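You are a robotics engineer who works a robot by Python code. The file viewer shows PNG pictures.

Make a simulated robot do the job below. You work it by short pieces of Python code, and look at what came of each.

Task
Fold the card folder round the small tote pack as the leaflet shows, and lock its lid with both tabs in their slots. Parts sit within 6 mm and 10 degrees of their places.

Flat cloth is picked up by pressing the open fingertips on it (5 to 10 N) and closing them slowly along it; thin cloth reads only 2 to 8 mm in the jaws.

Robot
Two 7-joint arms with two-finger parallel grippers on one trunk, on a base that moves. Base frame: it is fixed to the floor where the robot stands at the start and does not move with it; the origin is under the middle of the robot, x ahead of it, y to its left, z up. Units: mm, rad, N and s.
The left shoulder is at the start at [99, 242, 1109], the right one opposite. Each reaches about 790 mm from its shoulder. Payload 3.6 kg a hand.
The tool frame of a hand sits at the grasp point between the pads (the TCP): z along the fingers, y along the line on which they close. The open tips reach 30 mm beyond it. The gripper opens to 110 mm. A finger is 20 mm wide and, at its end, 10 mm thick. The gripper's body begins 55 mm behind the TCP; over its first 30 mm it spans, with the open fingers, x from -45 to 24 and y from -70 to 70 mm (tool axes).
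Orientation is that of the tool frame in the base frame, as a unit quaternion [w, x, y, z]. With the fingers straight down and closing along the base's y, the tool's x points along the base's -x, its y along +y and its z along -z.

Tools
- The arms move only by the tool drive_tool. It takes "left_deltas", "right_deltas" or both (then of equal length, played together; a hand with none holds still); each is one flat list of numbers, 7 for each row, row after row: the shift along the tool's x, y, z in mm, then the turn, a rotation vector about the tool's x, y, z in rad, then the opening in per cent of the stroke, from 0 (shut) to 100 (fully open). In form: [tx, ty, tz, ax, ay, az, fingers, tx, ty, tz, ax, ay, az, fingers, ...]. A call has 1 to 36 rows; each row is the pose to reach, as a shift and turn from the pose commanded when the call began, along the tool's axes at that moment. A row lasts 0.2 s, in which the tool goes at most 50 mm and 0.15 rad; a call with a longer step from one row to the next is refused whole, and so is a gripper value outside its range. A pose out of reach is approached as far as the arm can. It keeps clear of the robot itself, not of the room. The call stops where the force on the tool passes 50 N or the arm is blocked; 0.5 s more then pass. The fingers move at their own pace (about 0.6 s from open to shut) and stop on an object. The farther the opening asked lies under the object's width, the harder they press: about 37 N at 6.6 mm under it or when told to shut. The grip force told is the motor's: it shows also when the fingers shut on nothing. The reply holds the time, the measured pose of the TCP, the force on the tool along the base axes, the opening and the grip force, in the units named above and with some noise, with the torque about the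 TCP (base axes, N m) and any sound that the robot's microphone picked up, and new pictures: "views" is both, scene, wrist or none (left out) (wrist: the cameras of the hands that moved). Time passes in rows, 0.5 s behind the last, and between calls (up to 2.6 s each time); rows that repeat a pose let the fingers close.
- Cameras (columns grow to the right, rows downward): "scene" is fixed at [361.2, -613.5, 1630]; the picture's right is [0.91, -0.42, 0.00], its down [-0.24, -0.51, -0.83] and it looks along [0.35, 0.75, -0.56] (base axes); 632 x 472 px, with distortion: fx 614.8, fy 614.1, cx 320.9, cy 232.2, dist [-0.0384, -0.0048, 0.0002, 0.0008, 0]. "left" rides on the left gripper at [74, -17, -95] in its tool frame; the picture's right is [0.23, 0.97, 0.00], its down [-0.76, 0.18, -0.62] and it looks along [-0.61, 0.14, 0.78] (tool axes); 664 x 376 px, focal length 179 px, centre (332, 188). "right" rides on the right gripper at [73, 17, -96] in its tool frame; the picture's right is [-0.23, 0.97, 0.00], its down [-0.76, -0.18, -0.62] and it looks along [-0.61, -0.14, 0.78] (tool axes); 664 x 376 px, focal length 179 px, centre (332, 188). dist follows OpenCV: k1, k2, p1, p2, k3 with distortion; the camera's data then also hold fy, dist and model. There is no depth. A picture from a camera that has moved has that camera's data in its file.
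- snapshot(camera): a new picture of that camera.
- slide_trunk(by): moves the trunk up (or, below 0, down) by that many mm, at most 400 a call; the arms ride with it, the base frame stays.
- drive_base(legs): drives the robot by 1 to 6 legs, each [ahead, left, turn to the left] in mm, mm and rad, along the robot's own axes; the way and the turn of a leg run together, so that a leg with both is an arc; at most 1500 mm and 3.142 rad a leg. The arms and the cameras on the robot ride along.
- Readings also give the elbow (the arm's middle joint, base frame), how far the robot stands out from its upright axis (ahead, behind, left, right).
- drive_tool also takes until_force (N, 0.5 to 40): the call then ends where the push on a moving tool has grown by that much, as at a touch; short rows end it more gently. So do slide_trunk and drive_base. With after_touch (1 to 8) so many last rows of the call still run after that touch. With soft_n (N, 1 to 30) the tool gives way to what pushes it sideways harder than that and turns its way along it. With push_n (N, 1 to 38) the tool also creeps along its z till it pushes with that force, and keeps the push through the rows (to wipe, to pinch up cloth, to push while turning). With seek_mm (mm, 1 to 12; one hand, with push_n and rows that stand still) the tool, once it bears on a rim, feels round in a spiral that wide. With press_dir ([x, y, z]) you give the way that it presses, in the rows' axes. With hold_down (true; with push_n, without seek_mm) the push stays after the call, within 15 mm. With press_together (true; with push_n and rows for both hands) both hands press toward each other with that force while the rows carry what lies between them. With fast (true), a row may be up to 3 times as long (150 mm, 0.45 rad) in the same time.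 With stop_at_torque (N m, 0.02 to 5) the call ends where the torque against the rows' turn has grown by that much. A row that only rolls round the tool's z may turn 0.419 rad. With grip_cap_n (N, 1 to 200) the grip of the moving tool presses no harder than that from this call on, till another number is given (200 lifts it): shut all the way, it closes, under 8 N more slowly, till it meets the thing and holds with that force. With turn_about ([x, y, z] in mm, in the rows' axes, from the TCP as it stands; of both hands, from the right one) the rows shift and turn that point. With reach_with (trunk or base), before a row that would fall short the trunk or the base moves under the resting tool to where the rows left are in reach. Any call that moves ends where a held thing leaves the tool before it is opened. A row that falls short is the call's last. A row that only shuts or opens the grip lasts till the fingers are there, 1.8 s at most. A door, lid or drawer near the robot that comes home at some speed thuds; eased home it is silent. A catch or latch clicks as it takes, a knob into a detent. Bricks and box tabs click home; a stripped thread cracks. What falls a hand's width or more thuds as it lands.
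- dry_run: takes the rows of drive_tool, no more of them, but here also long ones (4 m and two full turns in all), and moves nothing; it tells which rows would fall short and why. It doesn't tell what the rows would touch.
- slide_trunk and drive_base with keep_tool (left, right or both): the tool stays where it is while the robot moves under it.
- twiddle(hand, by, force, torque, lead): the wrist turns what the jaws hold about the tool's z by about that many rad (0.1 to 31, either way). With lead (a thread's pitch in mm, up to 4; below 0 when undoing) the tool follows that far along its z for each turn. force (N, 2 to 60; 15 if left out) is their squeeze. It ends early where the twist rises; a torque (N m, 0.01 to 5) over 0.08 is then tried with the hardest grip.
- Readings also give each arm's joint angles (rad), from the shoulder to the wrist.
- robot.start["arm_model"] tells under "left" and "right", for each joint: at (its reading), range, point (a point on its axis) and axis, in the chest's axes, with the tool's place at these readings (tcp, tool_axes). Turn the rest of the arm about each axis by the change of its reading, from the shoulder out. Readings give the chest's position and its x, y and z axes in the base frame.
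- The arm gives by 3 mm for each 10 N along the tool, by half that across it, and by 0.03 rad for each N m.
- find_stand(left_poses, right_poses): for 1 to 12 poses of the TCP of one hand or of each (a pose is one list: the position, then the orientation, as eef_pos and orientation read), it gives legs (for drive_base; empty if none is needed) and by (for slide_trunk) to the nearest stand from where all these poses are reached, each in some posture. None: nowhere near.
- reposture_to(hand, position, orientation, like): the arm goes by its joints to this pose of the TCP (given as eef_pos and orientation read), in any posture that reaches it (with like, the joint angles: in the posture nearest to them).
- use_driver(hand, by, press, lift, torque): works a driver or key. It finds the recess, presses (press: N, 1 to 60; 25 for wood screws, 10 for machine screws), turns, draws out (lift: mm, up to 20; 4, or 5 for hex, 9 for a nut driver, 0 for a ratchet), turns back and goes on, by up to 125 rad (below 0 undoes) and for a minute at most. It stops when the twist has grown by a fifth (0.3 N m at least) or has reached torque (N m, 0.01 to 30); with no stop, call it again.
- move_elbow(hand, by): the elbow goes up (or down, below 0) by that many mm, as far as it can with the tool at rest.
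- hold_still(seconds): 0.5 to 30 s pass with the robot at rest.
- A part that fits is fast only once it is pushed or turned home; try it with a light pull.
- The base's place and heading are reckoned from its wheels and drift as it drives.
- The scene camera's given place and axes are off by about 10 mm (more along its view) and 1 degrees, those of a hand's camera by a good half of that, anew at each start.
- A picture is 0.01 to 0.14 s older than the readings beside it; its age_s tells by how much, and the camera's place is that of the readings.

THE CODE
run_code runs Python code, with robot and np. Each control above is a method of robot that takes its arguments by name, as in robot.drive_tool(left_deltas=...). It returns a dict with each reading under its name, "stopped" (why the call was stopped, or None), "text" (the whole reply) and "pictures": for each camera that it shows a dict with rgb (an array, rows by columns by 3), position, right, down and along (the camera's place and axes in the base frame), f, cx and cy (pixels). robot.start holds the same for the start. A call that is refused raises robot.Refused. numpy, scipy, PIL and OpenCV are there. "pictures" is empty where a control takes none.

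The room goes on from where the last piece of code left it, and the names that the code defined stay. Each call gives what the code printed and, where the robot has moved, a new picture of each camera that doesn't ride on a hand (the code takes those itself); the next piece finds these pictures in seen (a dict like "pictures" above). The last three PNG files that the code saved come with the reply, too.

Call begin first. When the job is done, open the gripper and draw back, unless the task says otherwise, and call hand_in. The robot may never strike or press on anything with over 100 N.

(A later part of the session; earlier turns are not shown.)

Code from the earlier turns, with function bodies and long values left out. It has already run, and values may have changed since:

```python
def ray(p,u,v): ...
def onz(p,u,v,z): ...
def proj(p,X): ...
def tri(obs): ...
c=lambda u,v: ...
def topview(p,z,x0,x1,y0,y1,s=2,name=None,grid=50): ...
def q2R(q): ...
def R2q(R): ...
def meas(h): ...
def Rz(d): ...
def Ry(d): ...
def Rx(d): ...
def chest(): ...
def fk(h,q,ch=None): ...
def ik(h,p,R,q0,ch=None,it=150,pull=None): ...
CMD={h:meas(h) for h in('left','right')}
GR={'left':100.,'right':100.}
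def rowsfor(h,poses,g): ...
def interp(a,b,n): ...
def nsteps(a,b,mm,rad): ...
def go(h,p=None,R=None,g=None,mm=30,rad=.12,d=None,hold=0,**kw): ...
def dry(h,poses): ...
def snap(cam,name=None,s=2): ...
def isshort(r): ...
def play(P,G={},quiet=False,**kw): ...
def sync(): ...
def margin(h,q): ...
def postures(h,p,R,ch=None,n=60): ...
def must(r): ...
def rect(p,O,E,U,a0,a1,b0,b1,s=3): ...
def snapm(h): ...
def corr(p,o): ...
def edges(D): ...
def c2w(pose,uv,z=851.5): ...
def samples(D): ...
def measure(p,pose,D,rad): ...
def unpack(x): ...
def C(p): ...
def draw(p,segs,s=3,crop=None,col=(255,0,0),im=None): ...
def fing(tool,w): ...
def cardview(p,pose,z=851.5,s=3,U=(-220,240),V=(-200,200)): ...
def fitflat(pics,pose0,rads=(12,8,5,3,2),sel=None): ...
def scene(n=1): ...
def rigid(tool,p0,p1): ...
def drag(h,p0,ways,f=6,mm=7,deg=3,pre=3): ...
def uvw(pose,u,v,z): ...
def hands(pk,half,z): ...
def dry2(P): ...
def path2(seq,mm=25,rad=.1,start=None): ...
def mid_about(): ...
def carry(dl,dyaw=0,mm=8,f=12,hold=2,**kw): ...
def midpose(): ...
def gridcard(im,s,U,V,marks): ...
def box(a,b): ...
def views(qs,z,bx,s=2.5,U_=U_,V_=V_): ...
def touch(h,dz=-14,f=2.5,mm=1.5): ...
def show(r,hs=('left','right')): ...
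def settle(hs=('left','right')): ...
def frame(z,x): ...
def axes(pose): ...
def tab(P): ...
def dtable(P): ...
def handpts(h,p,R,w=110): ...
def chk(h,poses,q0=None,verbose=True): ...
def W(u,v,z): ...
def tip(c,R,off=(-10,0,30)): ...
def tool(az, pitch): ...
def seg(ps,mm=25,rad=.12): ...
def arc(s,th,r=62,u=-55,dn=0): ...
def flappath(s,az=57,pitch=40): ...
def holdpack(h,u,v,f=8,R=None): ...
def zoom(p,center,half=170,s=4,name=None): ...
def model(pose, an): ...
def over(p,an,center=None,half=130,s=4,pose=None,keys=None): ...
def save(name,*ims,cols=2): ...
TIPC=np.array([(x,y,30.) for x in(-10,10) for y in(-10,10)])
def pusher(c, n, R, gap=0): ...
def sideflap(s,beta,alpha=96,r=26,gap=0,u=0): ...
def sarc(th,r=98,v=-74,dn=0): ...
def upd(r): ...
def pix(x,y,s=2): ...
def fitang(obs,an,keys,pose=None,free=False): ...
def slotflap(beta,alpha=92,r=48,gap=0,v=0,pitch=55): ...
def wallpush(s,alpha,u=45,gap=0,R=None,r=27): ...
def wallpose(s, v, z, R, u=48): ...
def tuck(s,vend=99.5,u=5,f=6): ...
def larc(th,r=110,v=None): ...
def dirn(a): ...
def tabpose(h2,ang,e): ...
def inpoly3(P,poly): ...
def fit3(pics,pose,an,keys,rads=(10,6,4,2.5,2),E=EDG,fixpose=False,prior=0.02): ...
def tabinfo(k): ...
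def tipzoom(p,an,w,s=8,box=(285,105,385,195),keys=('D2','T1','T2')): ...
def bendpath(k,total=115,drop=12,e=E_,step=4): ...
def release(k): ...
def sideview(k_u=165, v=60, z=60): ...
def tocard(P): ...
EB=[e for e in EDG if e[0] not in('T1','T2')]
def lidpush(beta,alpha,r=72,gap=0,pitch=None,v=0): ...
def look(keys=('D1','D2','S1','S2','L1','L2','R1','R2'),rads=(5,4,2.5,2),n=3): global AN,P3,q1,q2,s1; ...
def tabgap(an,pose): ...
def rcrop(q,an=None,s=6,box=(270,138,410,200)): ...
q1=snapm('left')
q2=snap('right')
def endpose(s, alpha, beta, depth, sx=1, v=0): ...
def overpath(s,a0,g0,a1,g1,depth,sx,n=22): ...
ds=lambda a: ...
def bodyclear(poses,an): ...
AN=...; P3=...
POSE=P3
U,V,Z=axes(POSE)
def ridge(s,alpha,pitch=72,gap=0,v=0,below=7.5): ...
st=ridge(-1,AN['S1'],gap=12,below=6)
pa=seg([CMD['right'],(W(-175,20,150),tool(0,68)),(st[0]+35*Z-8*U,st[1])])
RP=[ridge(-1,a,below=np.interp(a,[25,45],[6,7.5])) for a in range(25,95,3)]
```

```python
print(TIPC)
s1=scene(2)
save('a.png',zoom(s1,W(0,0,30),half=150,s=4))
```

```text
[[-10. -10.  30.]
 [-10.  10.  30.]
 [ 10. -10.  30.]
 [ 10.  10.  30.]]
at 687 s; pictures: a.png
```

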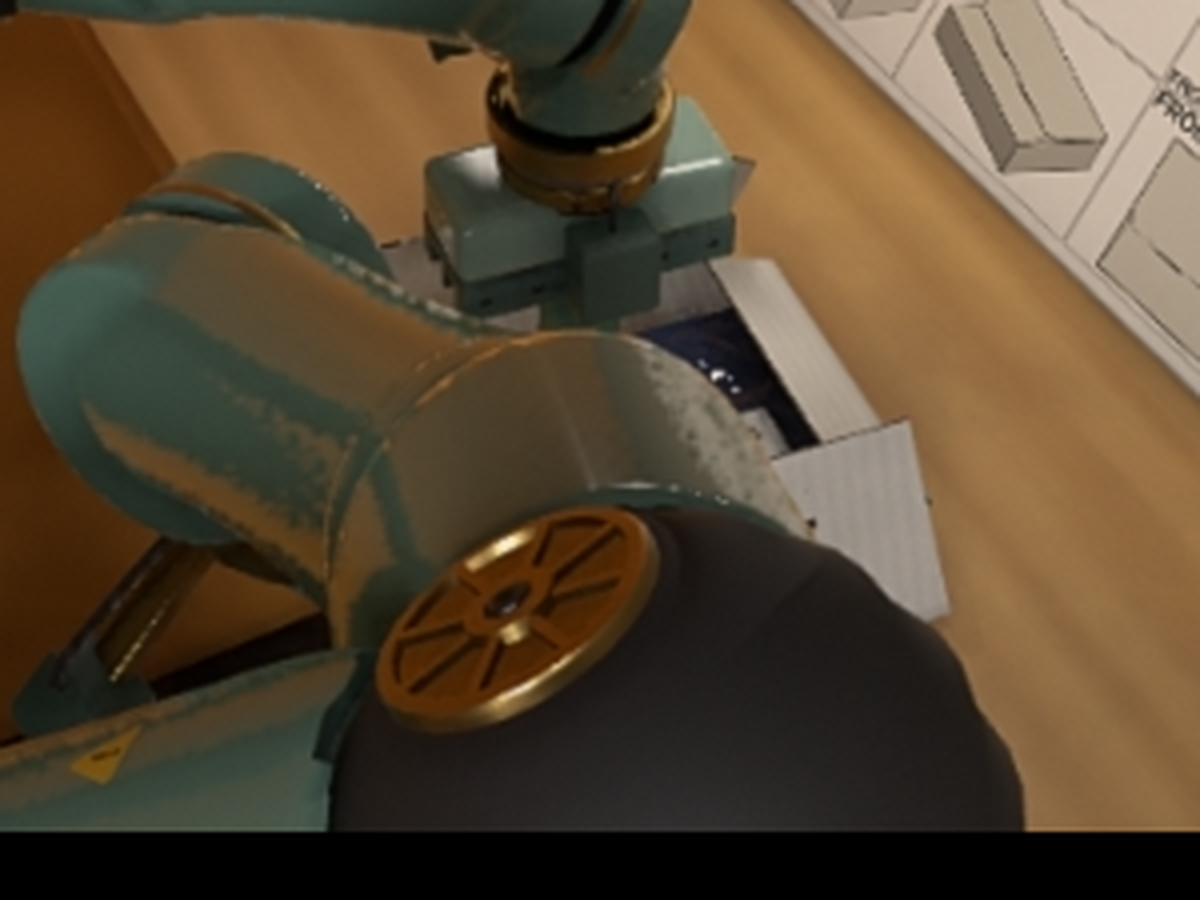

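```python
look(keys=None)
save('a.png',over(q2,AN,s=2),over(q1,AN,s=2),cols=1)
```

```text
at 687 s; pictures: a.png
```

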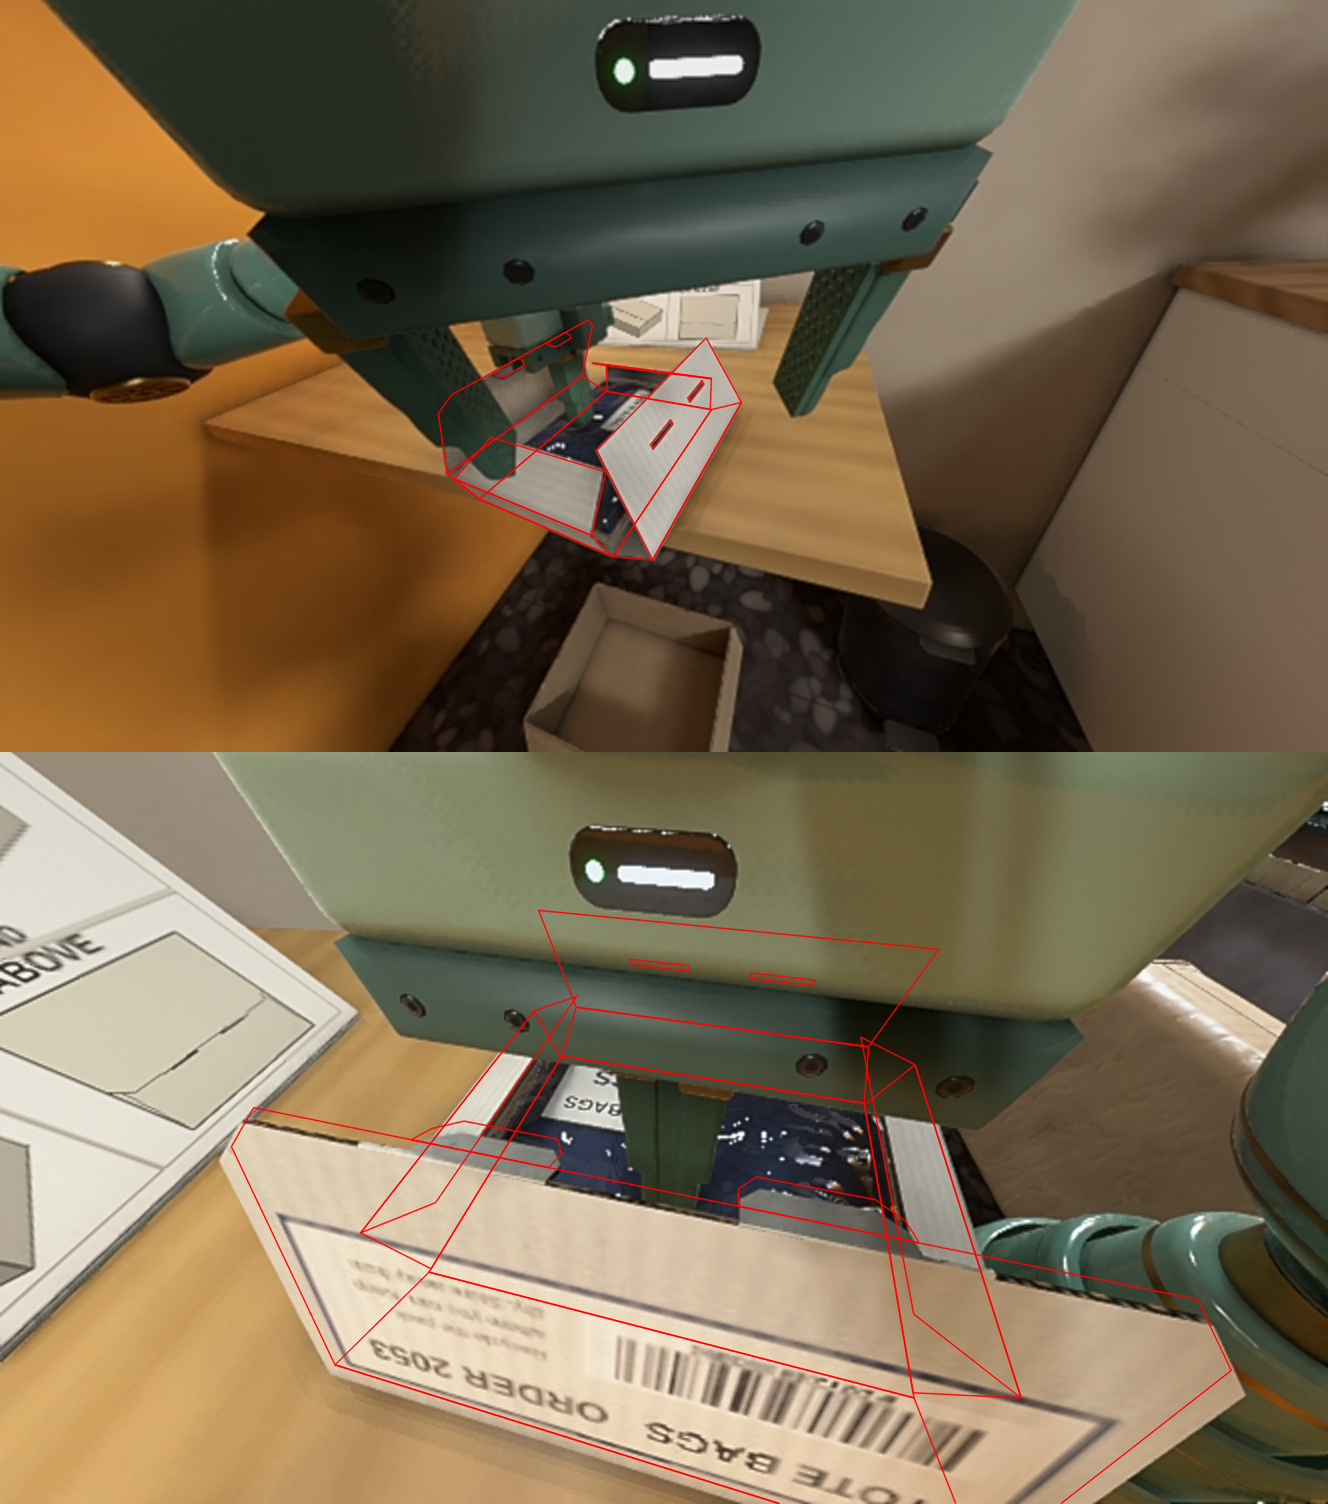

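```python
play({'right':pa},quiet=True);settle(['right'])
st=ridge(-1,24.5,gap=7,below=4.5)
print(tocard(st[0]), 'lowest', tocard(st[0]+st[1]@np.array([10,0,30.])))
r=play({'right':seg([CMD['right'],st],mm=5)+[st]},until_force=4)
print(tocard(meas('right')[0]))
look(keys=None)
save('a.png',over(q2,AN,s=2),over(s1,AN,center=W(0,0,30),half=150,s=3),cols=1)
```

```text
[[-134.02    0.     35.59]] lowest [[-134.26   -0.      3.97]]
t692.1 stop=
 right p=[663.0, -118.8, 886.6] F=[-1.0, 0.6, -0.8] w=110.1 g=0.1
 !! left_still pressing with: 9
[[-132.86    0.88   36.6 ]]
at 692 s; pictures: scene, a.png
```

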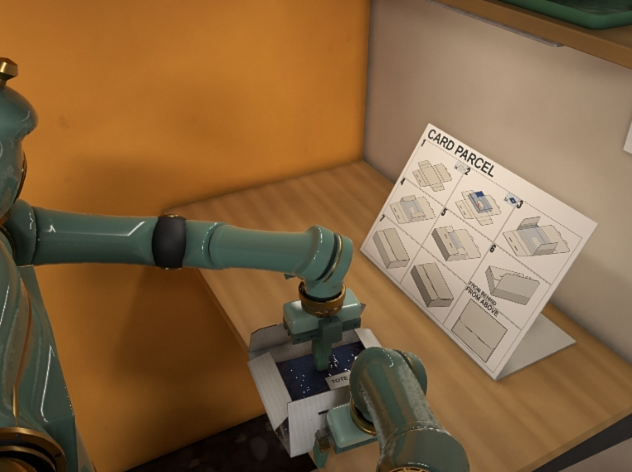

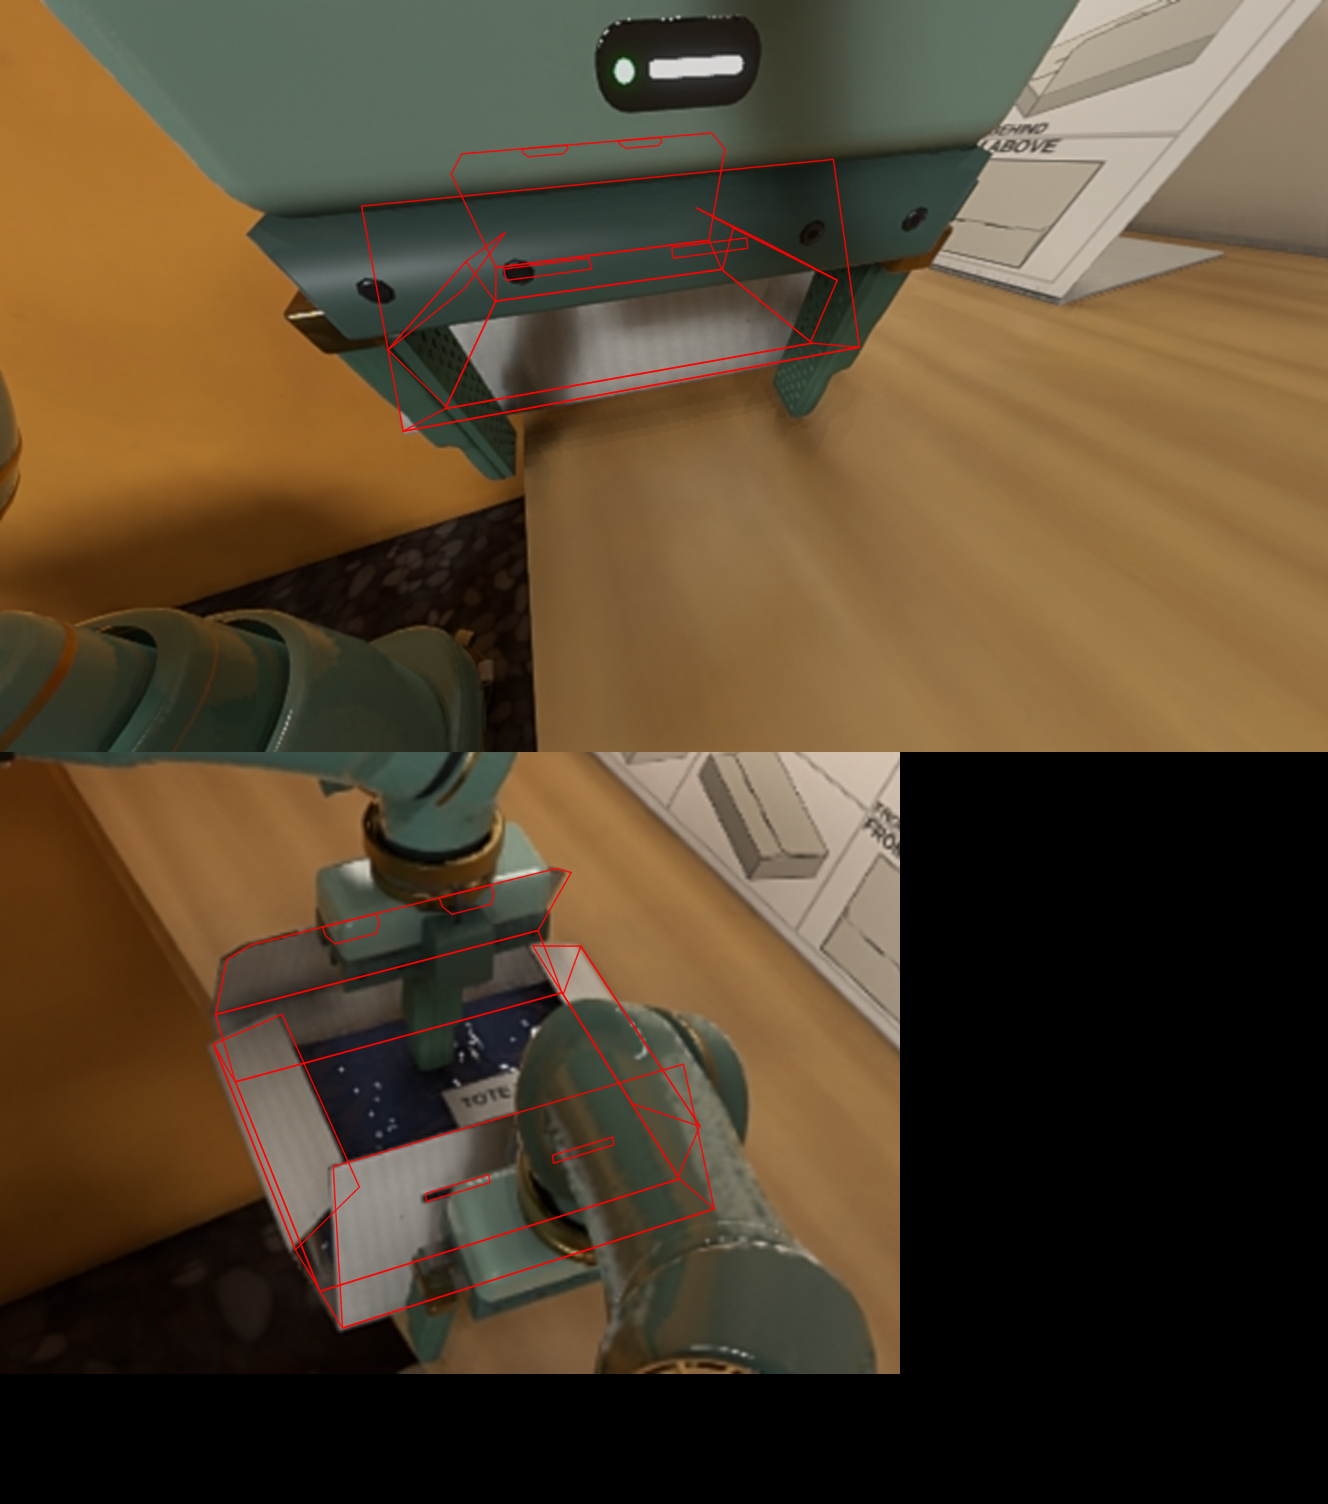

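```python
r=play({'right':seg([CMD['right'],RP[0]],mm=2.5)+RP[1:]+[RP[-1]]*2},until_force=7)
print(tocard(meas('right')[0]))
r=upd(robot.hold_still(seconds=1));show(r)
AN.update(S1=92)
look(keys=('S1','S2'))
save('a.png',over(q2,AN,s=2),over(s1,AN,center=W(0,0,30),half=150,s=3),cols=1)
```

```text
t698.0 stop=
 right p=[667.4, -78.3, 907.0] F=[0.15, -4.92, -1.21] w=110.0 g=0.2
 !! left_still pressing with: 9
[[-92.16  -0.73  57.  ]]
t699.0 stop=
 left p=[675.2, 42.1, 909.5] F=[-1.27, 4.23, 8.98] w=0.1 g=28.9
 right p=[667.3, -78.2, 907.1] F=[0.34, -4.74, -1.62] w=110.1 g=0.0
 !! left_still pressing with: 9
fit3 [672.68  22.1   86.08] {'S1': 77.2, 'S2': 109.9} med 0.79 [82, 44, 145]
at 699 s; pictures: scene, a.png
```

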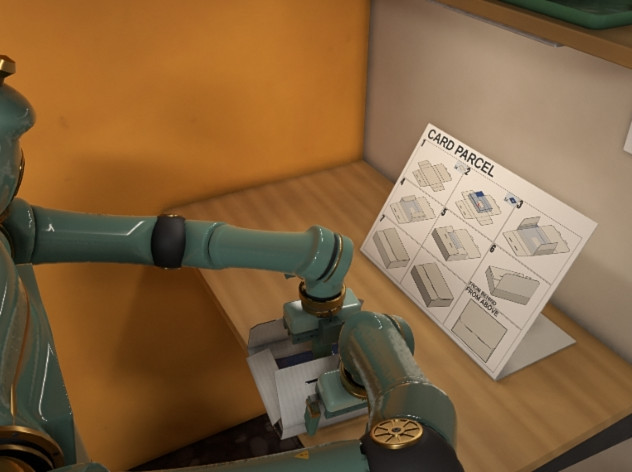

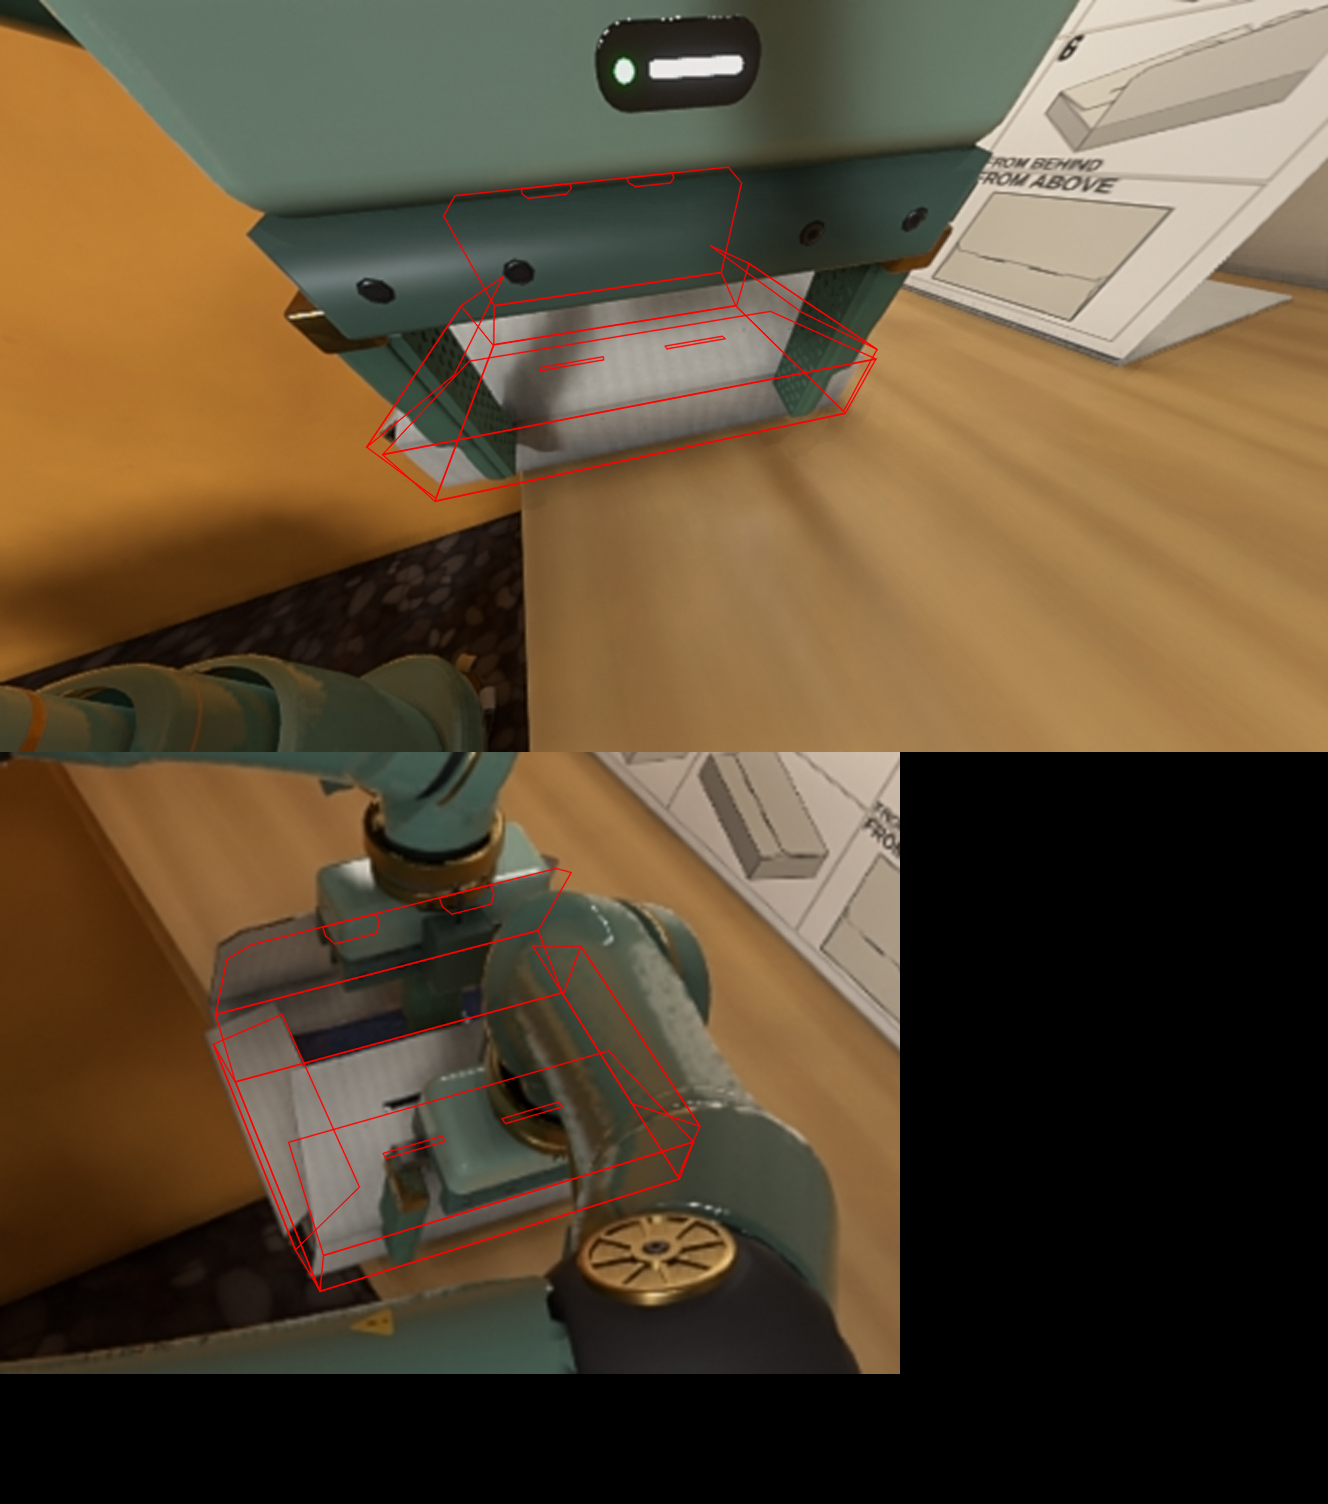

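```python
an=dict(AN,S1=80,S2=82,L2=88,R2=88)
P3,AN=fit3([q1,q2,s1],P3,an,['S1','S2','D1','D2','L1'],rads=(8,5,3,2),E=EB)
save('a.png',over(q2,AN,s=2,pose=P3),over(s1,AN,center=W(0,0,30),half=150,s=4,pose=P3),cols=1)
save('b.png',over(q1,AN,s=2,pose=P3))
```

```text
fit3 [675.8   20.86  85.44] {'S1': 85.3, 'S2': 71.2, 'D1': 29.1, 'D2': 86.7, 'L1': 65.6} med 0.39 [84, 35, 158]
at 699 s; pictures: a.png, b.png
```

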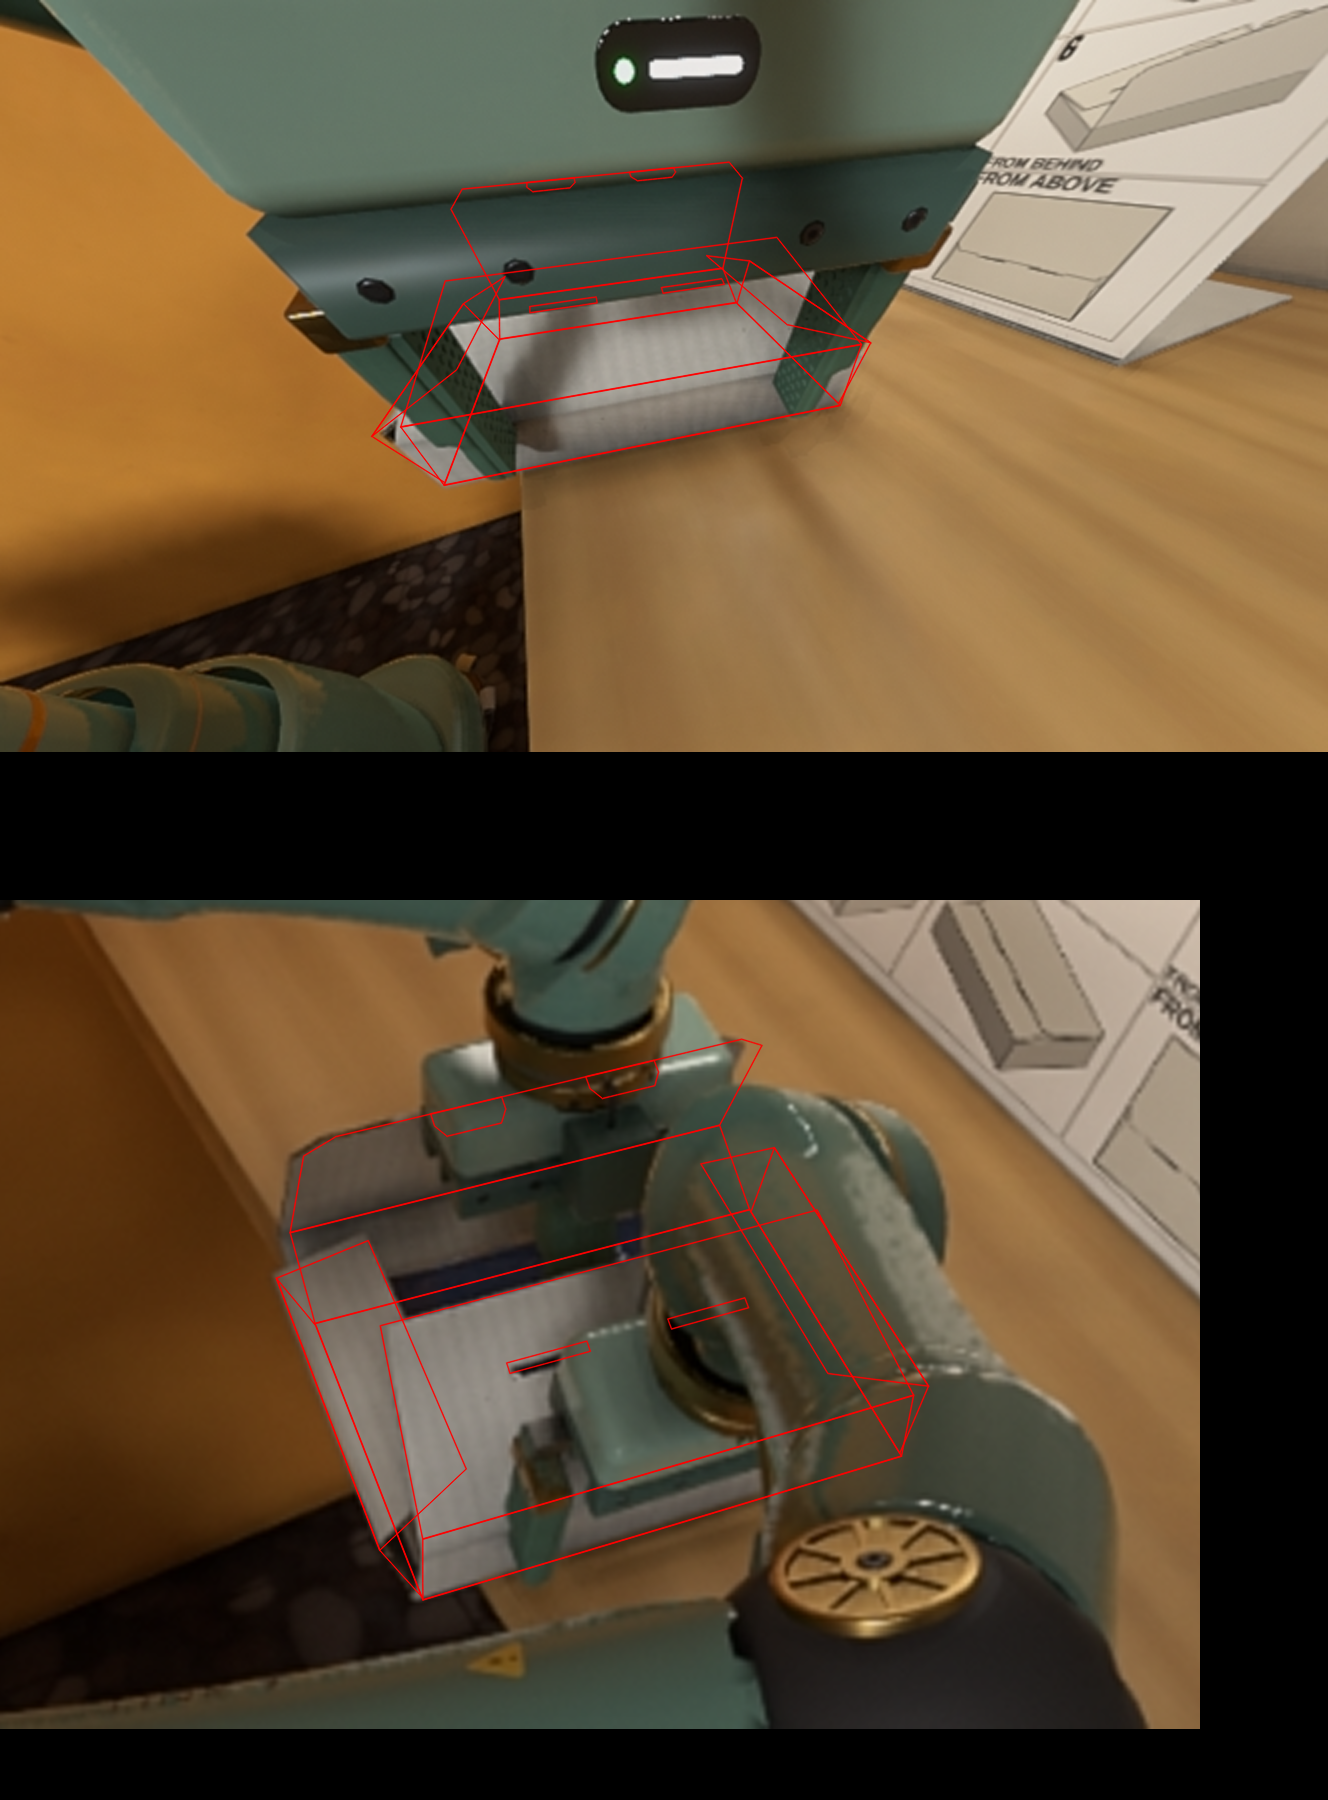

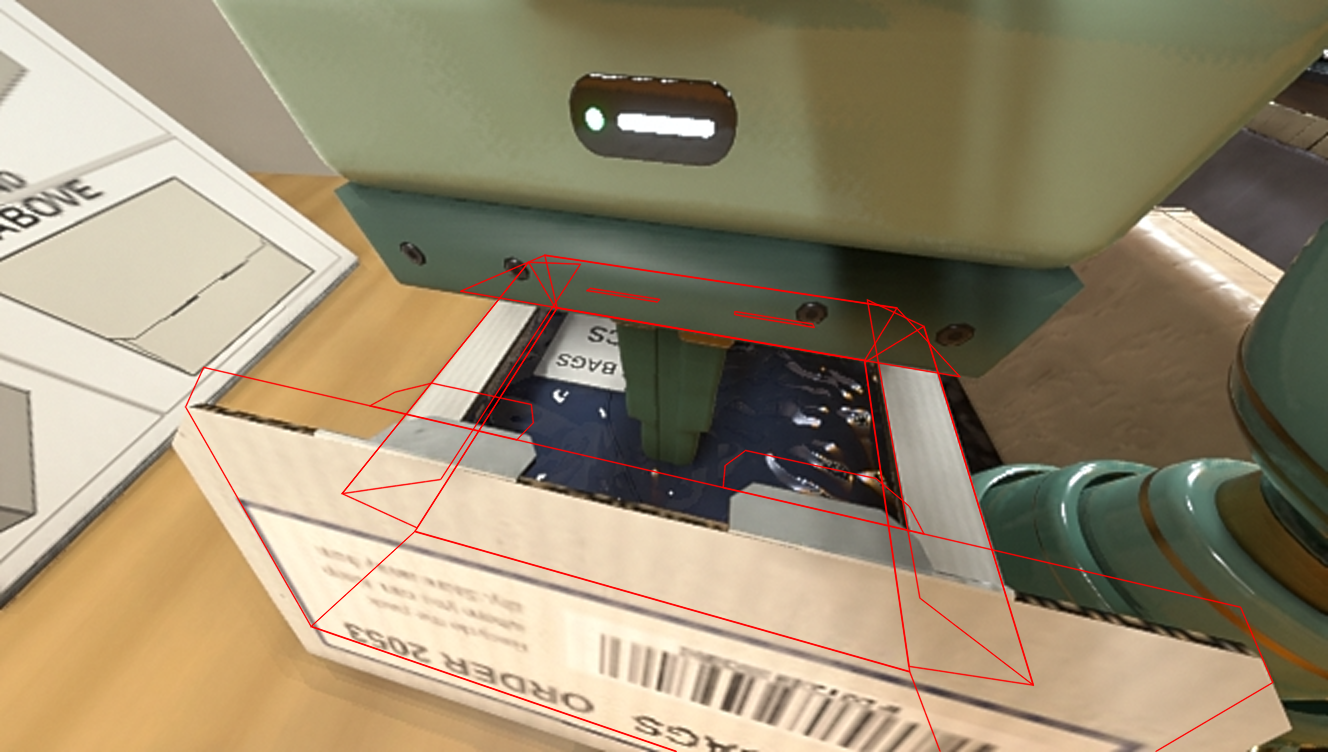

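```python
an=dict(AN,S1=82,S2=75,D1=26,D2=90.4,L1=73,L2=85,R1=75,R2=82)
Pa,an=fit3([q1,q2,s1],np.array([673.5,22.5,86.0]),an,['S1','S2','D1','D2','L1','L2','R1','R2'],rads=(6,4,3,2),E=EB)
save('a.png',over(q2,an,s=2,pose=Pa),over(s1,an,center=W(0,0,30),half=150,s=4,pose=Pa),cols=1)
save('b.png',over(q1,an,s=2,pose=Pa))
```

```text
fit3 [671.61  21.94  85.75] {'S1': 84.6, 'S2': 71.9, 'D1': 20.6, 'D2': 94.1, 'L1': 72.5, 'L2': 82.8, 'R1': 65.1, 'R2': 89.3} med 0.37 [123, 42, 152]
at 699 s; pictures: a.png, b.png
```

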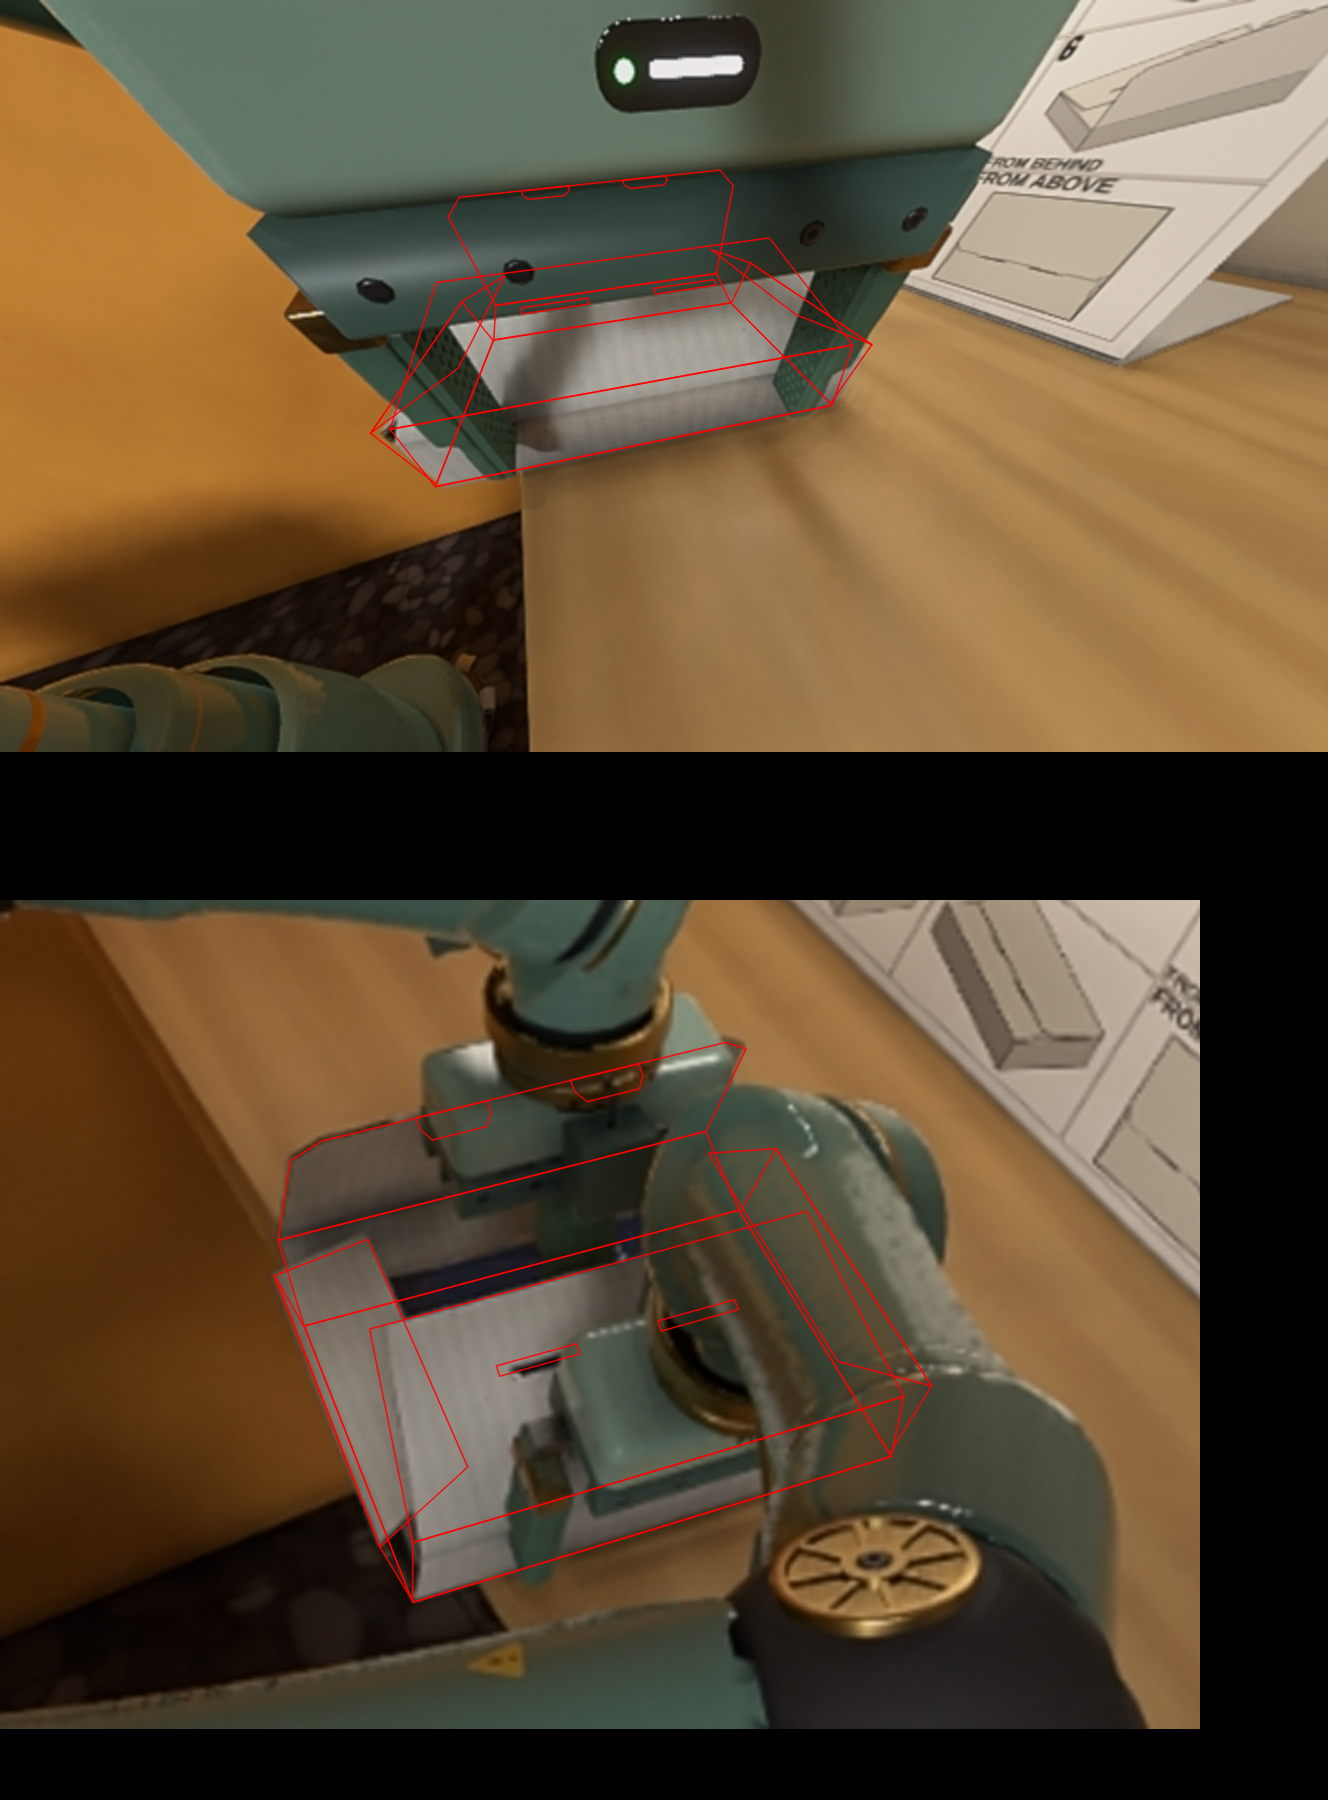

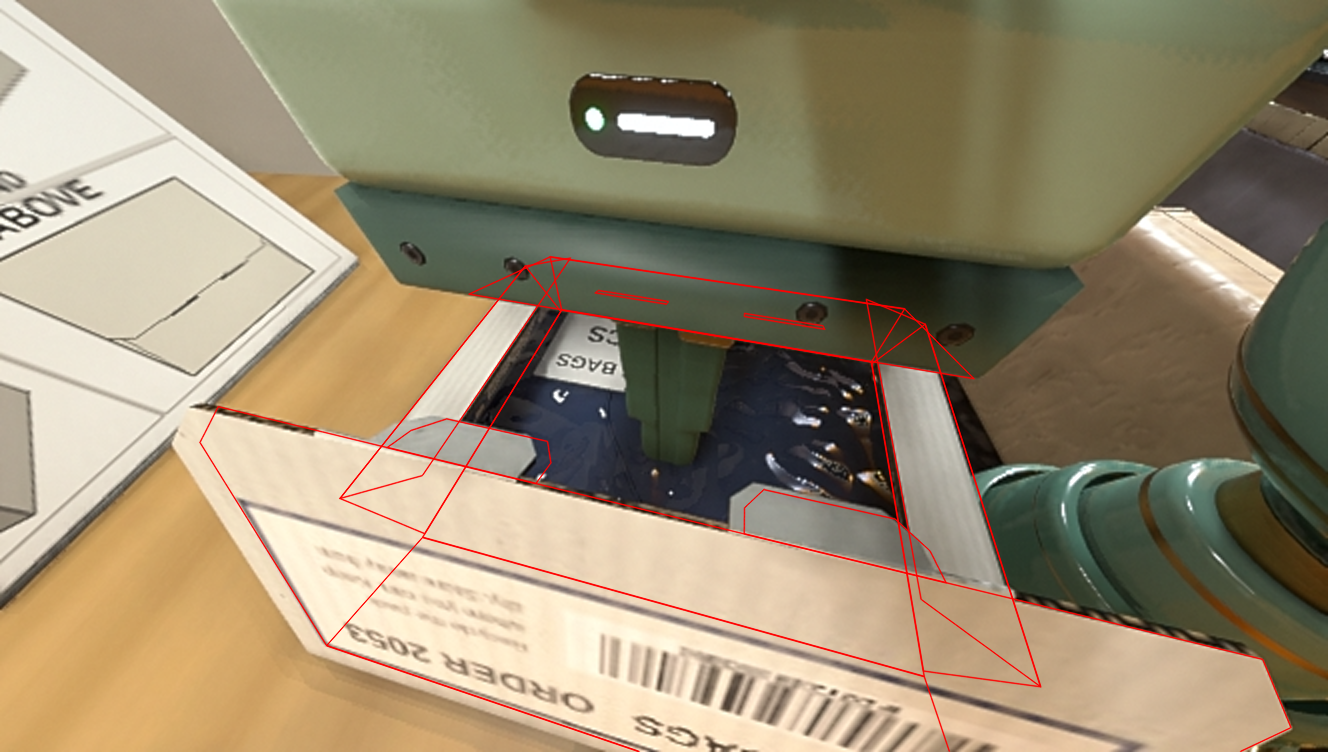

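```python
POSE=np.array([674.0,22.2,85.8]);U,V,Z=axes(POSE)
back=[ridge(-1,a,gap=1) for a in (80,75,70,65,60,55,50)]
back+= [ridge(-1,50,gap=15)]
r=play({'right':seg([CMD['right']]+back,mm=3)},until_force=8)
r=go('right',d=-25*U+50*Z,mm=15,quiet=True);settle(['right'])
AN=dict(AN,S1=58,S2=88,D1=24,D2=91,L1=72.5,L2=80,R1=73,R2=77)
look()
save('a.png',over(q2,AN,s=2,pose=P3),over(s1,AN,center=W(0,0,30),half=150,s=4,pose=P3),cols=1)
save('b.png',over(q1,AN,s=2,pose=P3))
```

```text
t702.6 stop=
 right p=[663.1, -105.8, 894.9] F=[-0.3, -0.3, 0.8] w=110.1 g=0.1
 !! left_still pressing with: 9
fit3 [673.28  27.83  86.13] {'D1': 24.5, 'D2': 93.0, 'S1': 45.3, 'S2': 74.8, 'L1': 70.6, 'L2': 80.9, 'R1': 72.4, 'R2': 78.4} med 0.2 [110, 47, 147]
at 704 s; pictures: scene, a.png, b.png
```

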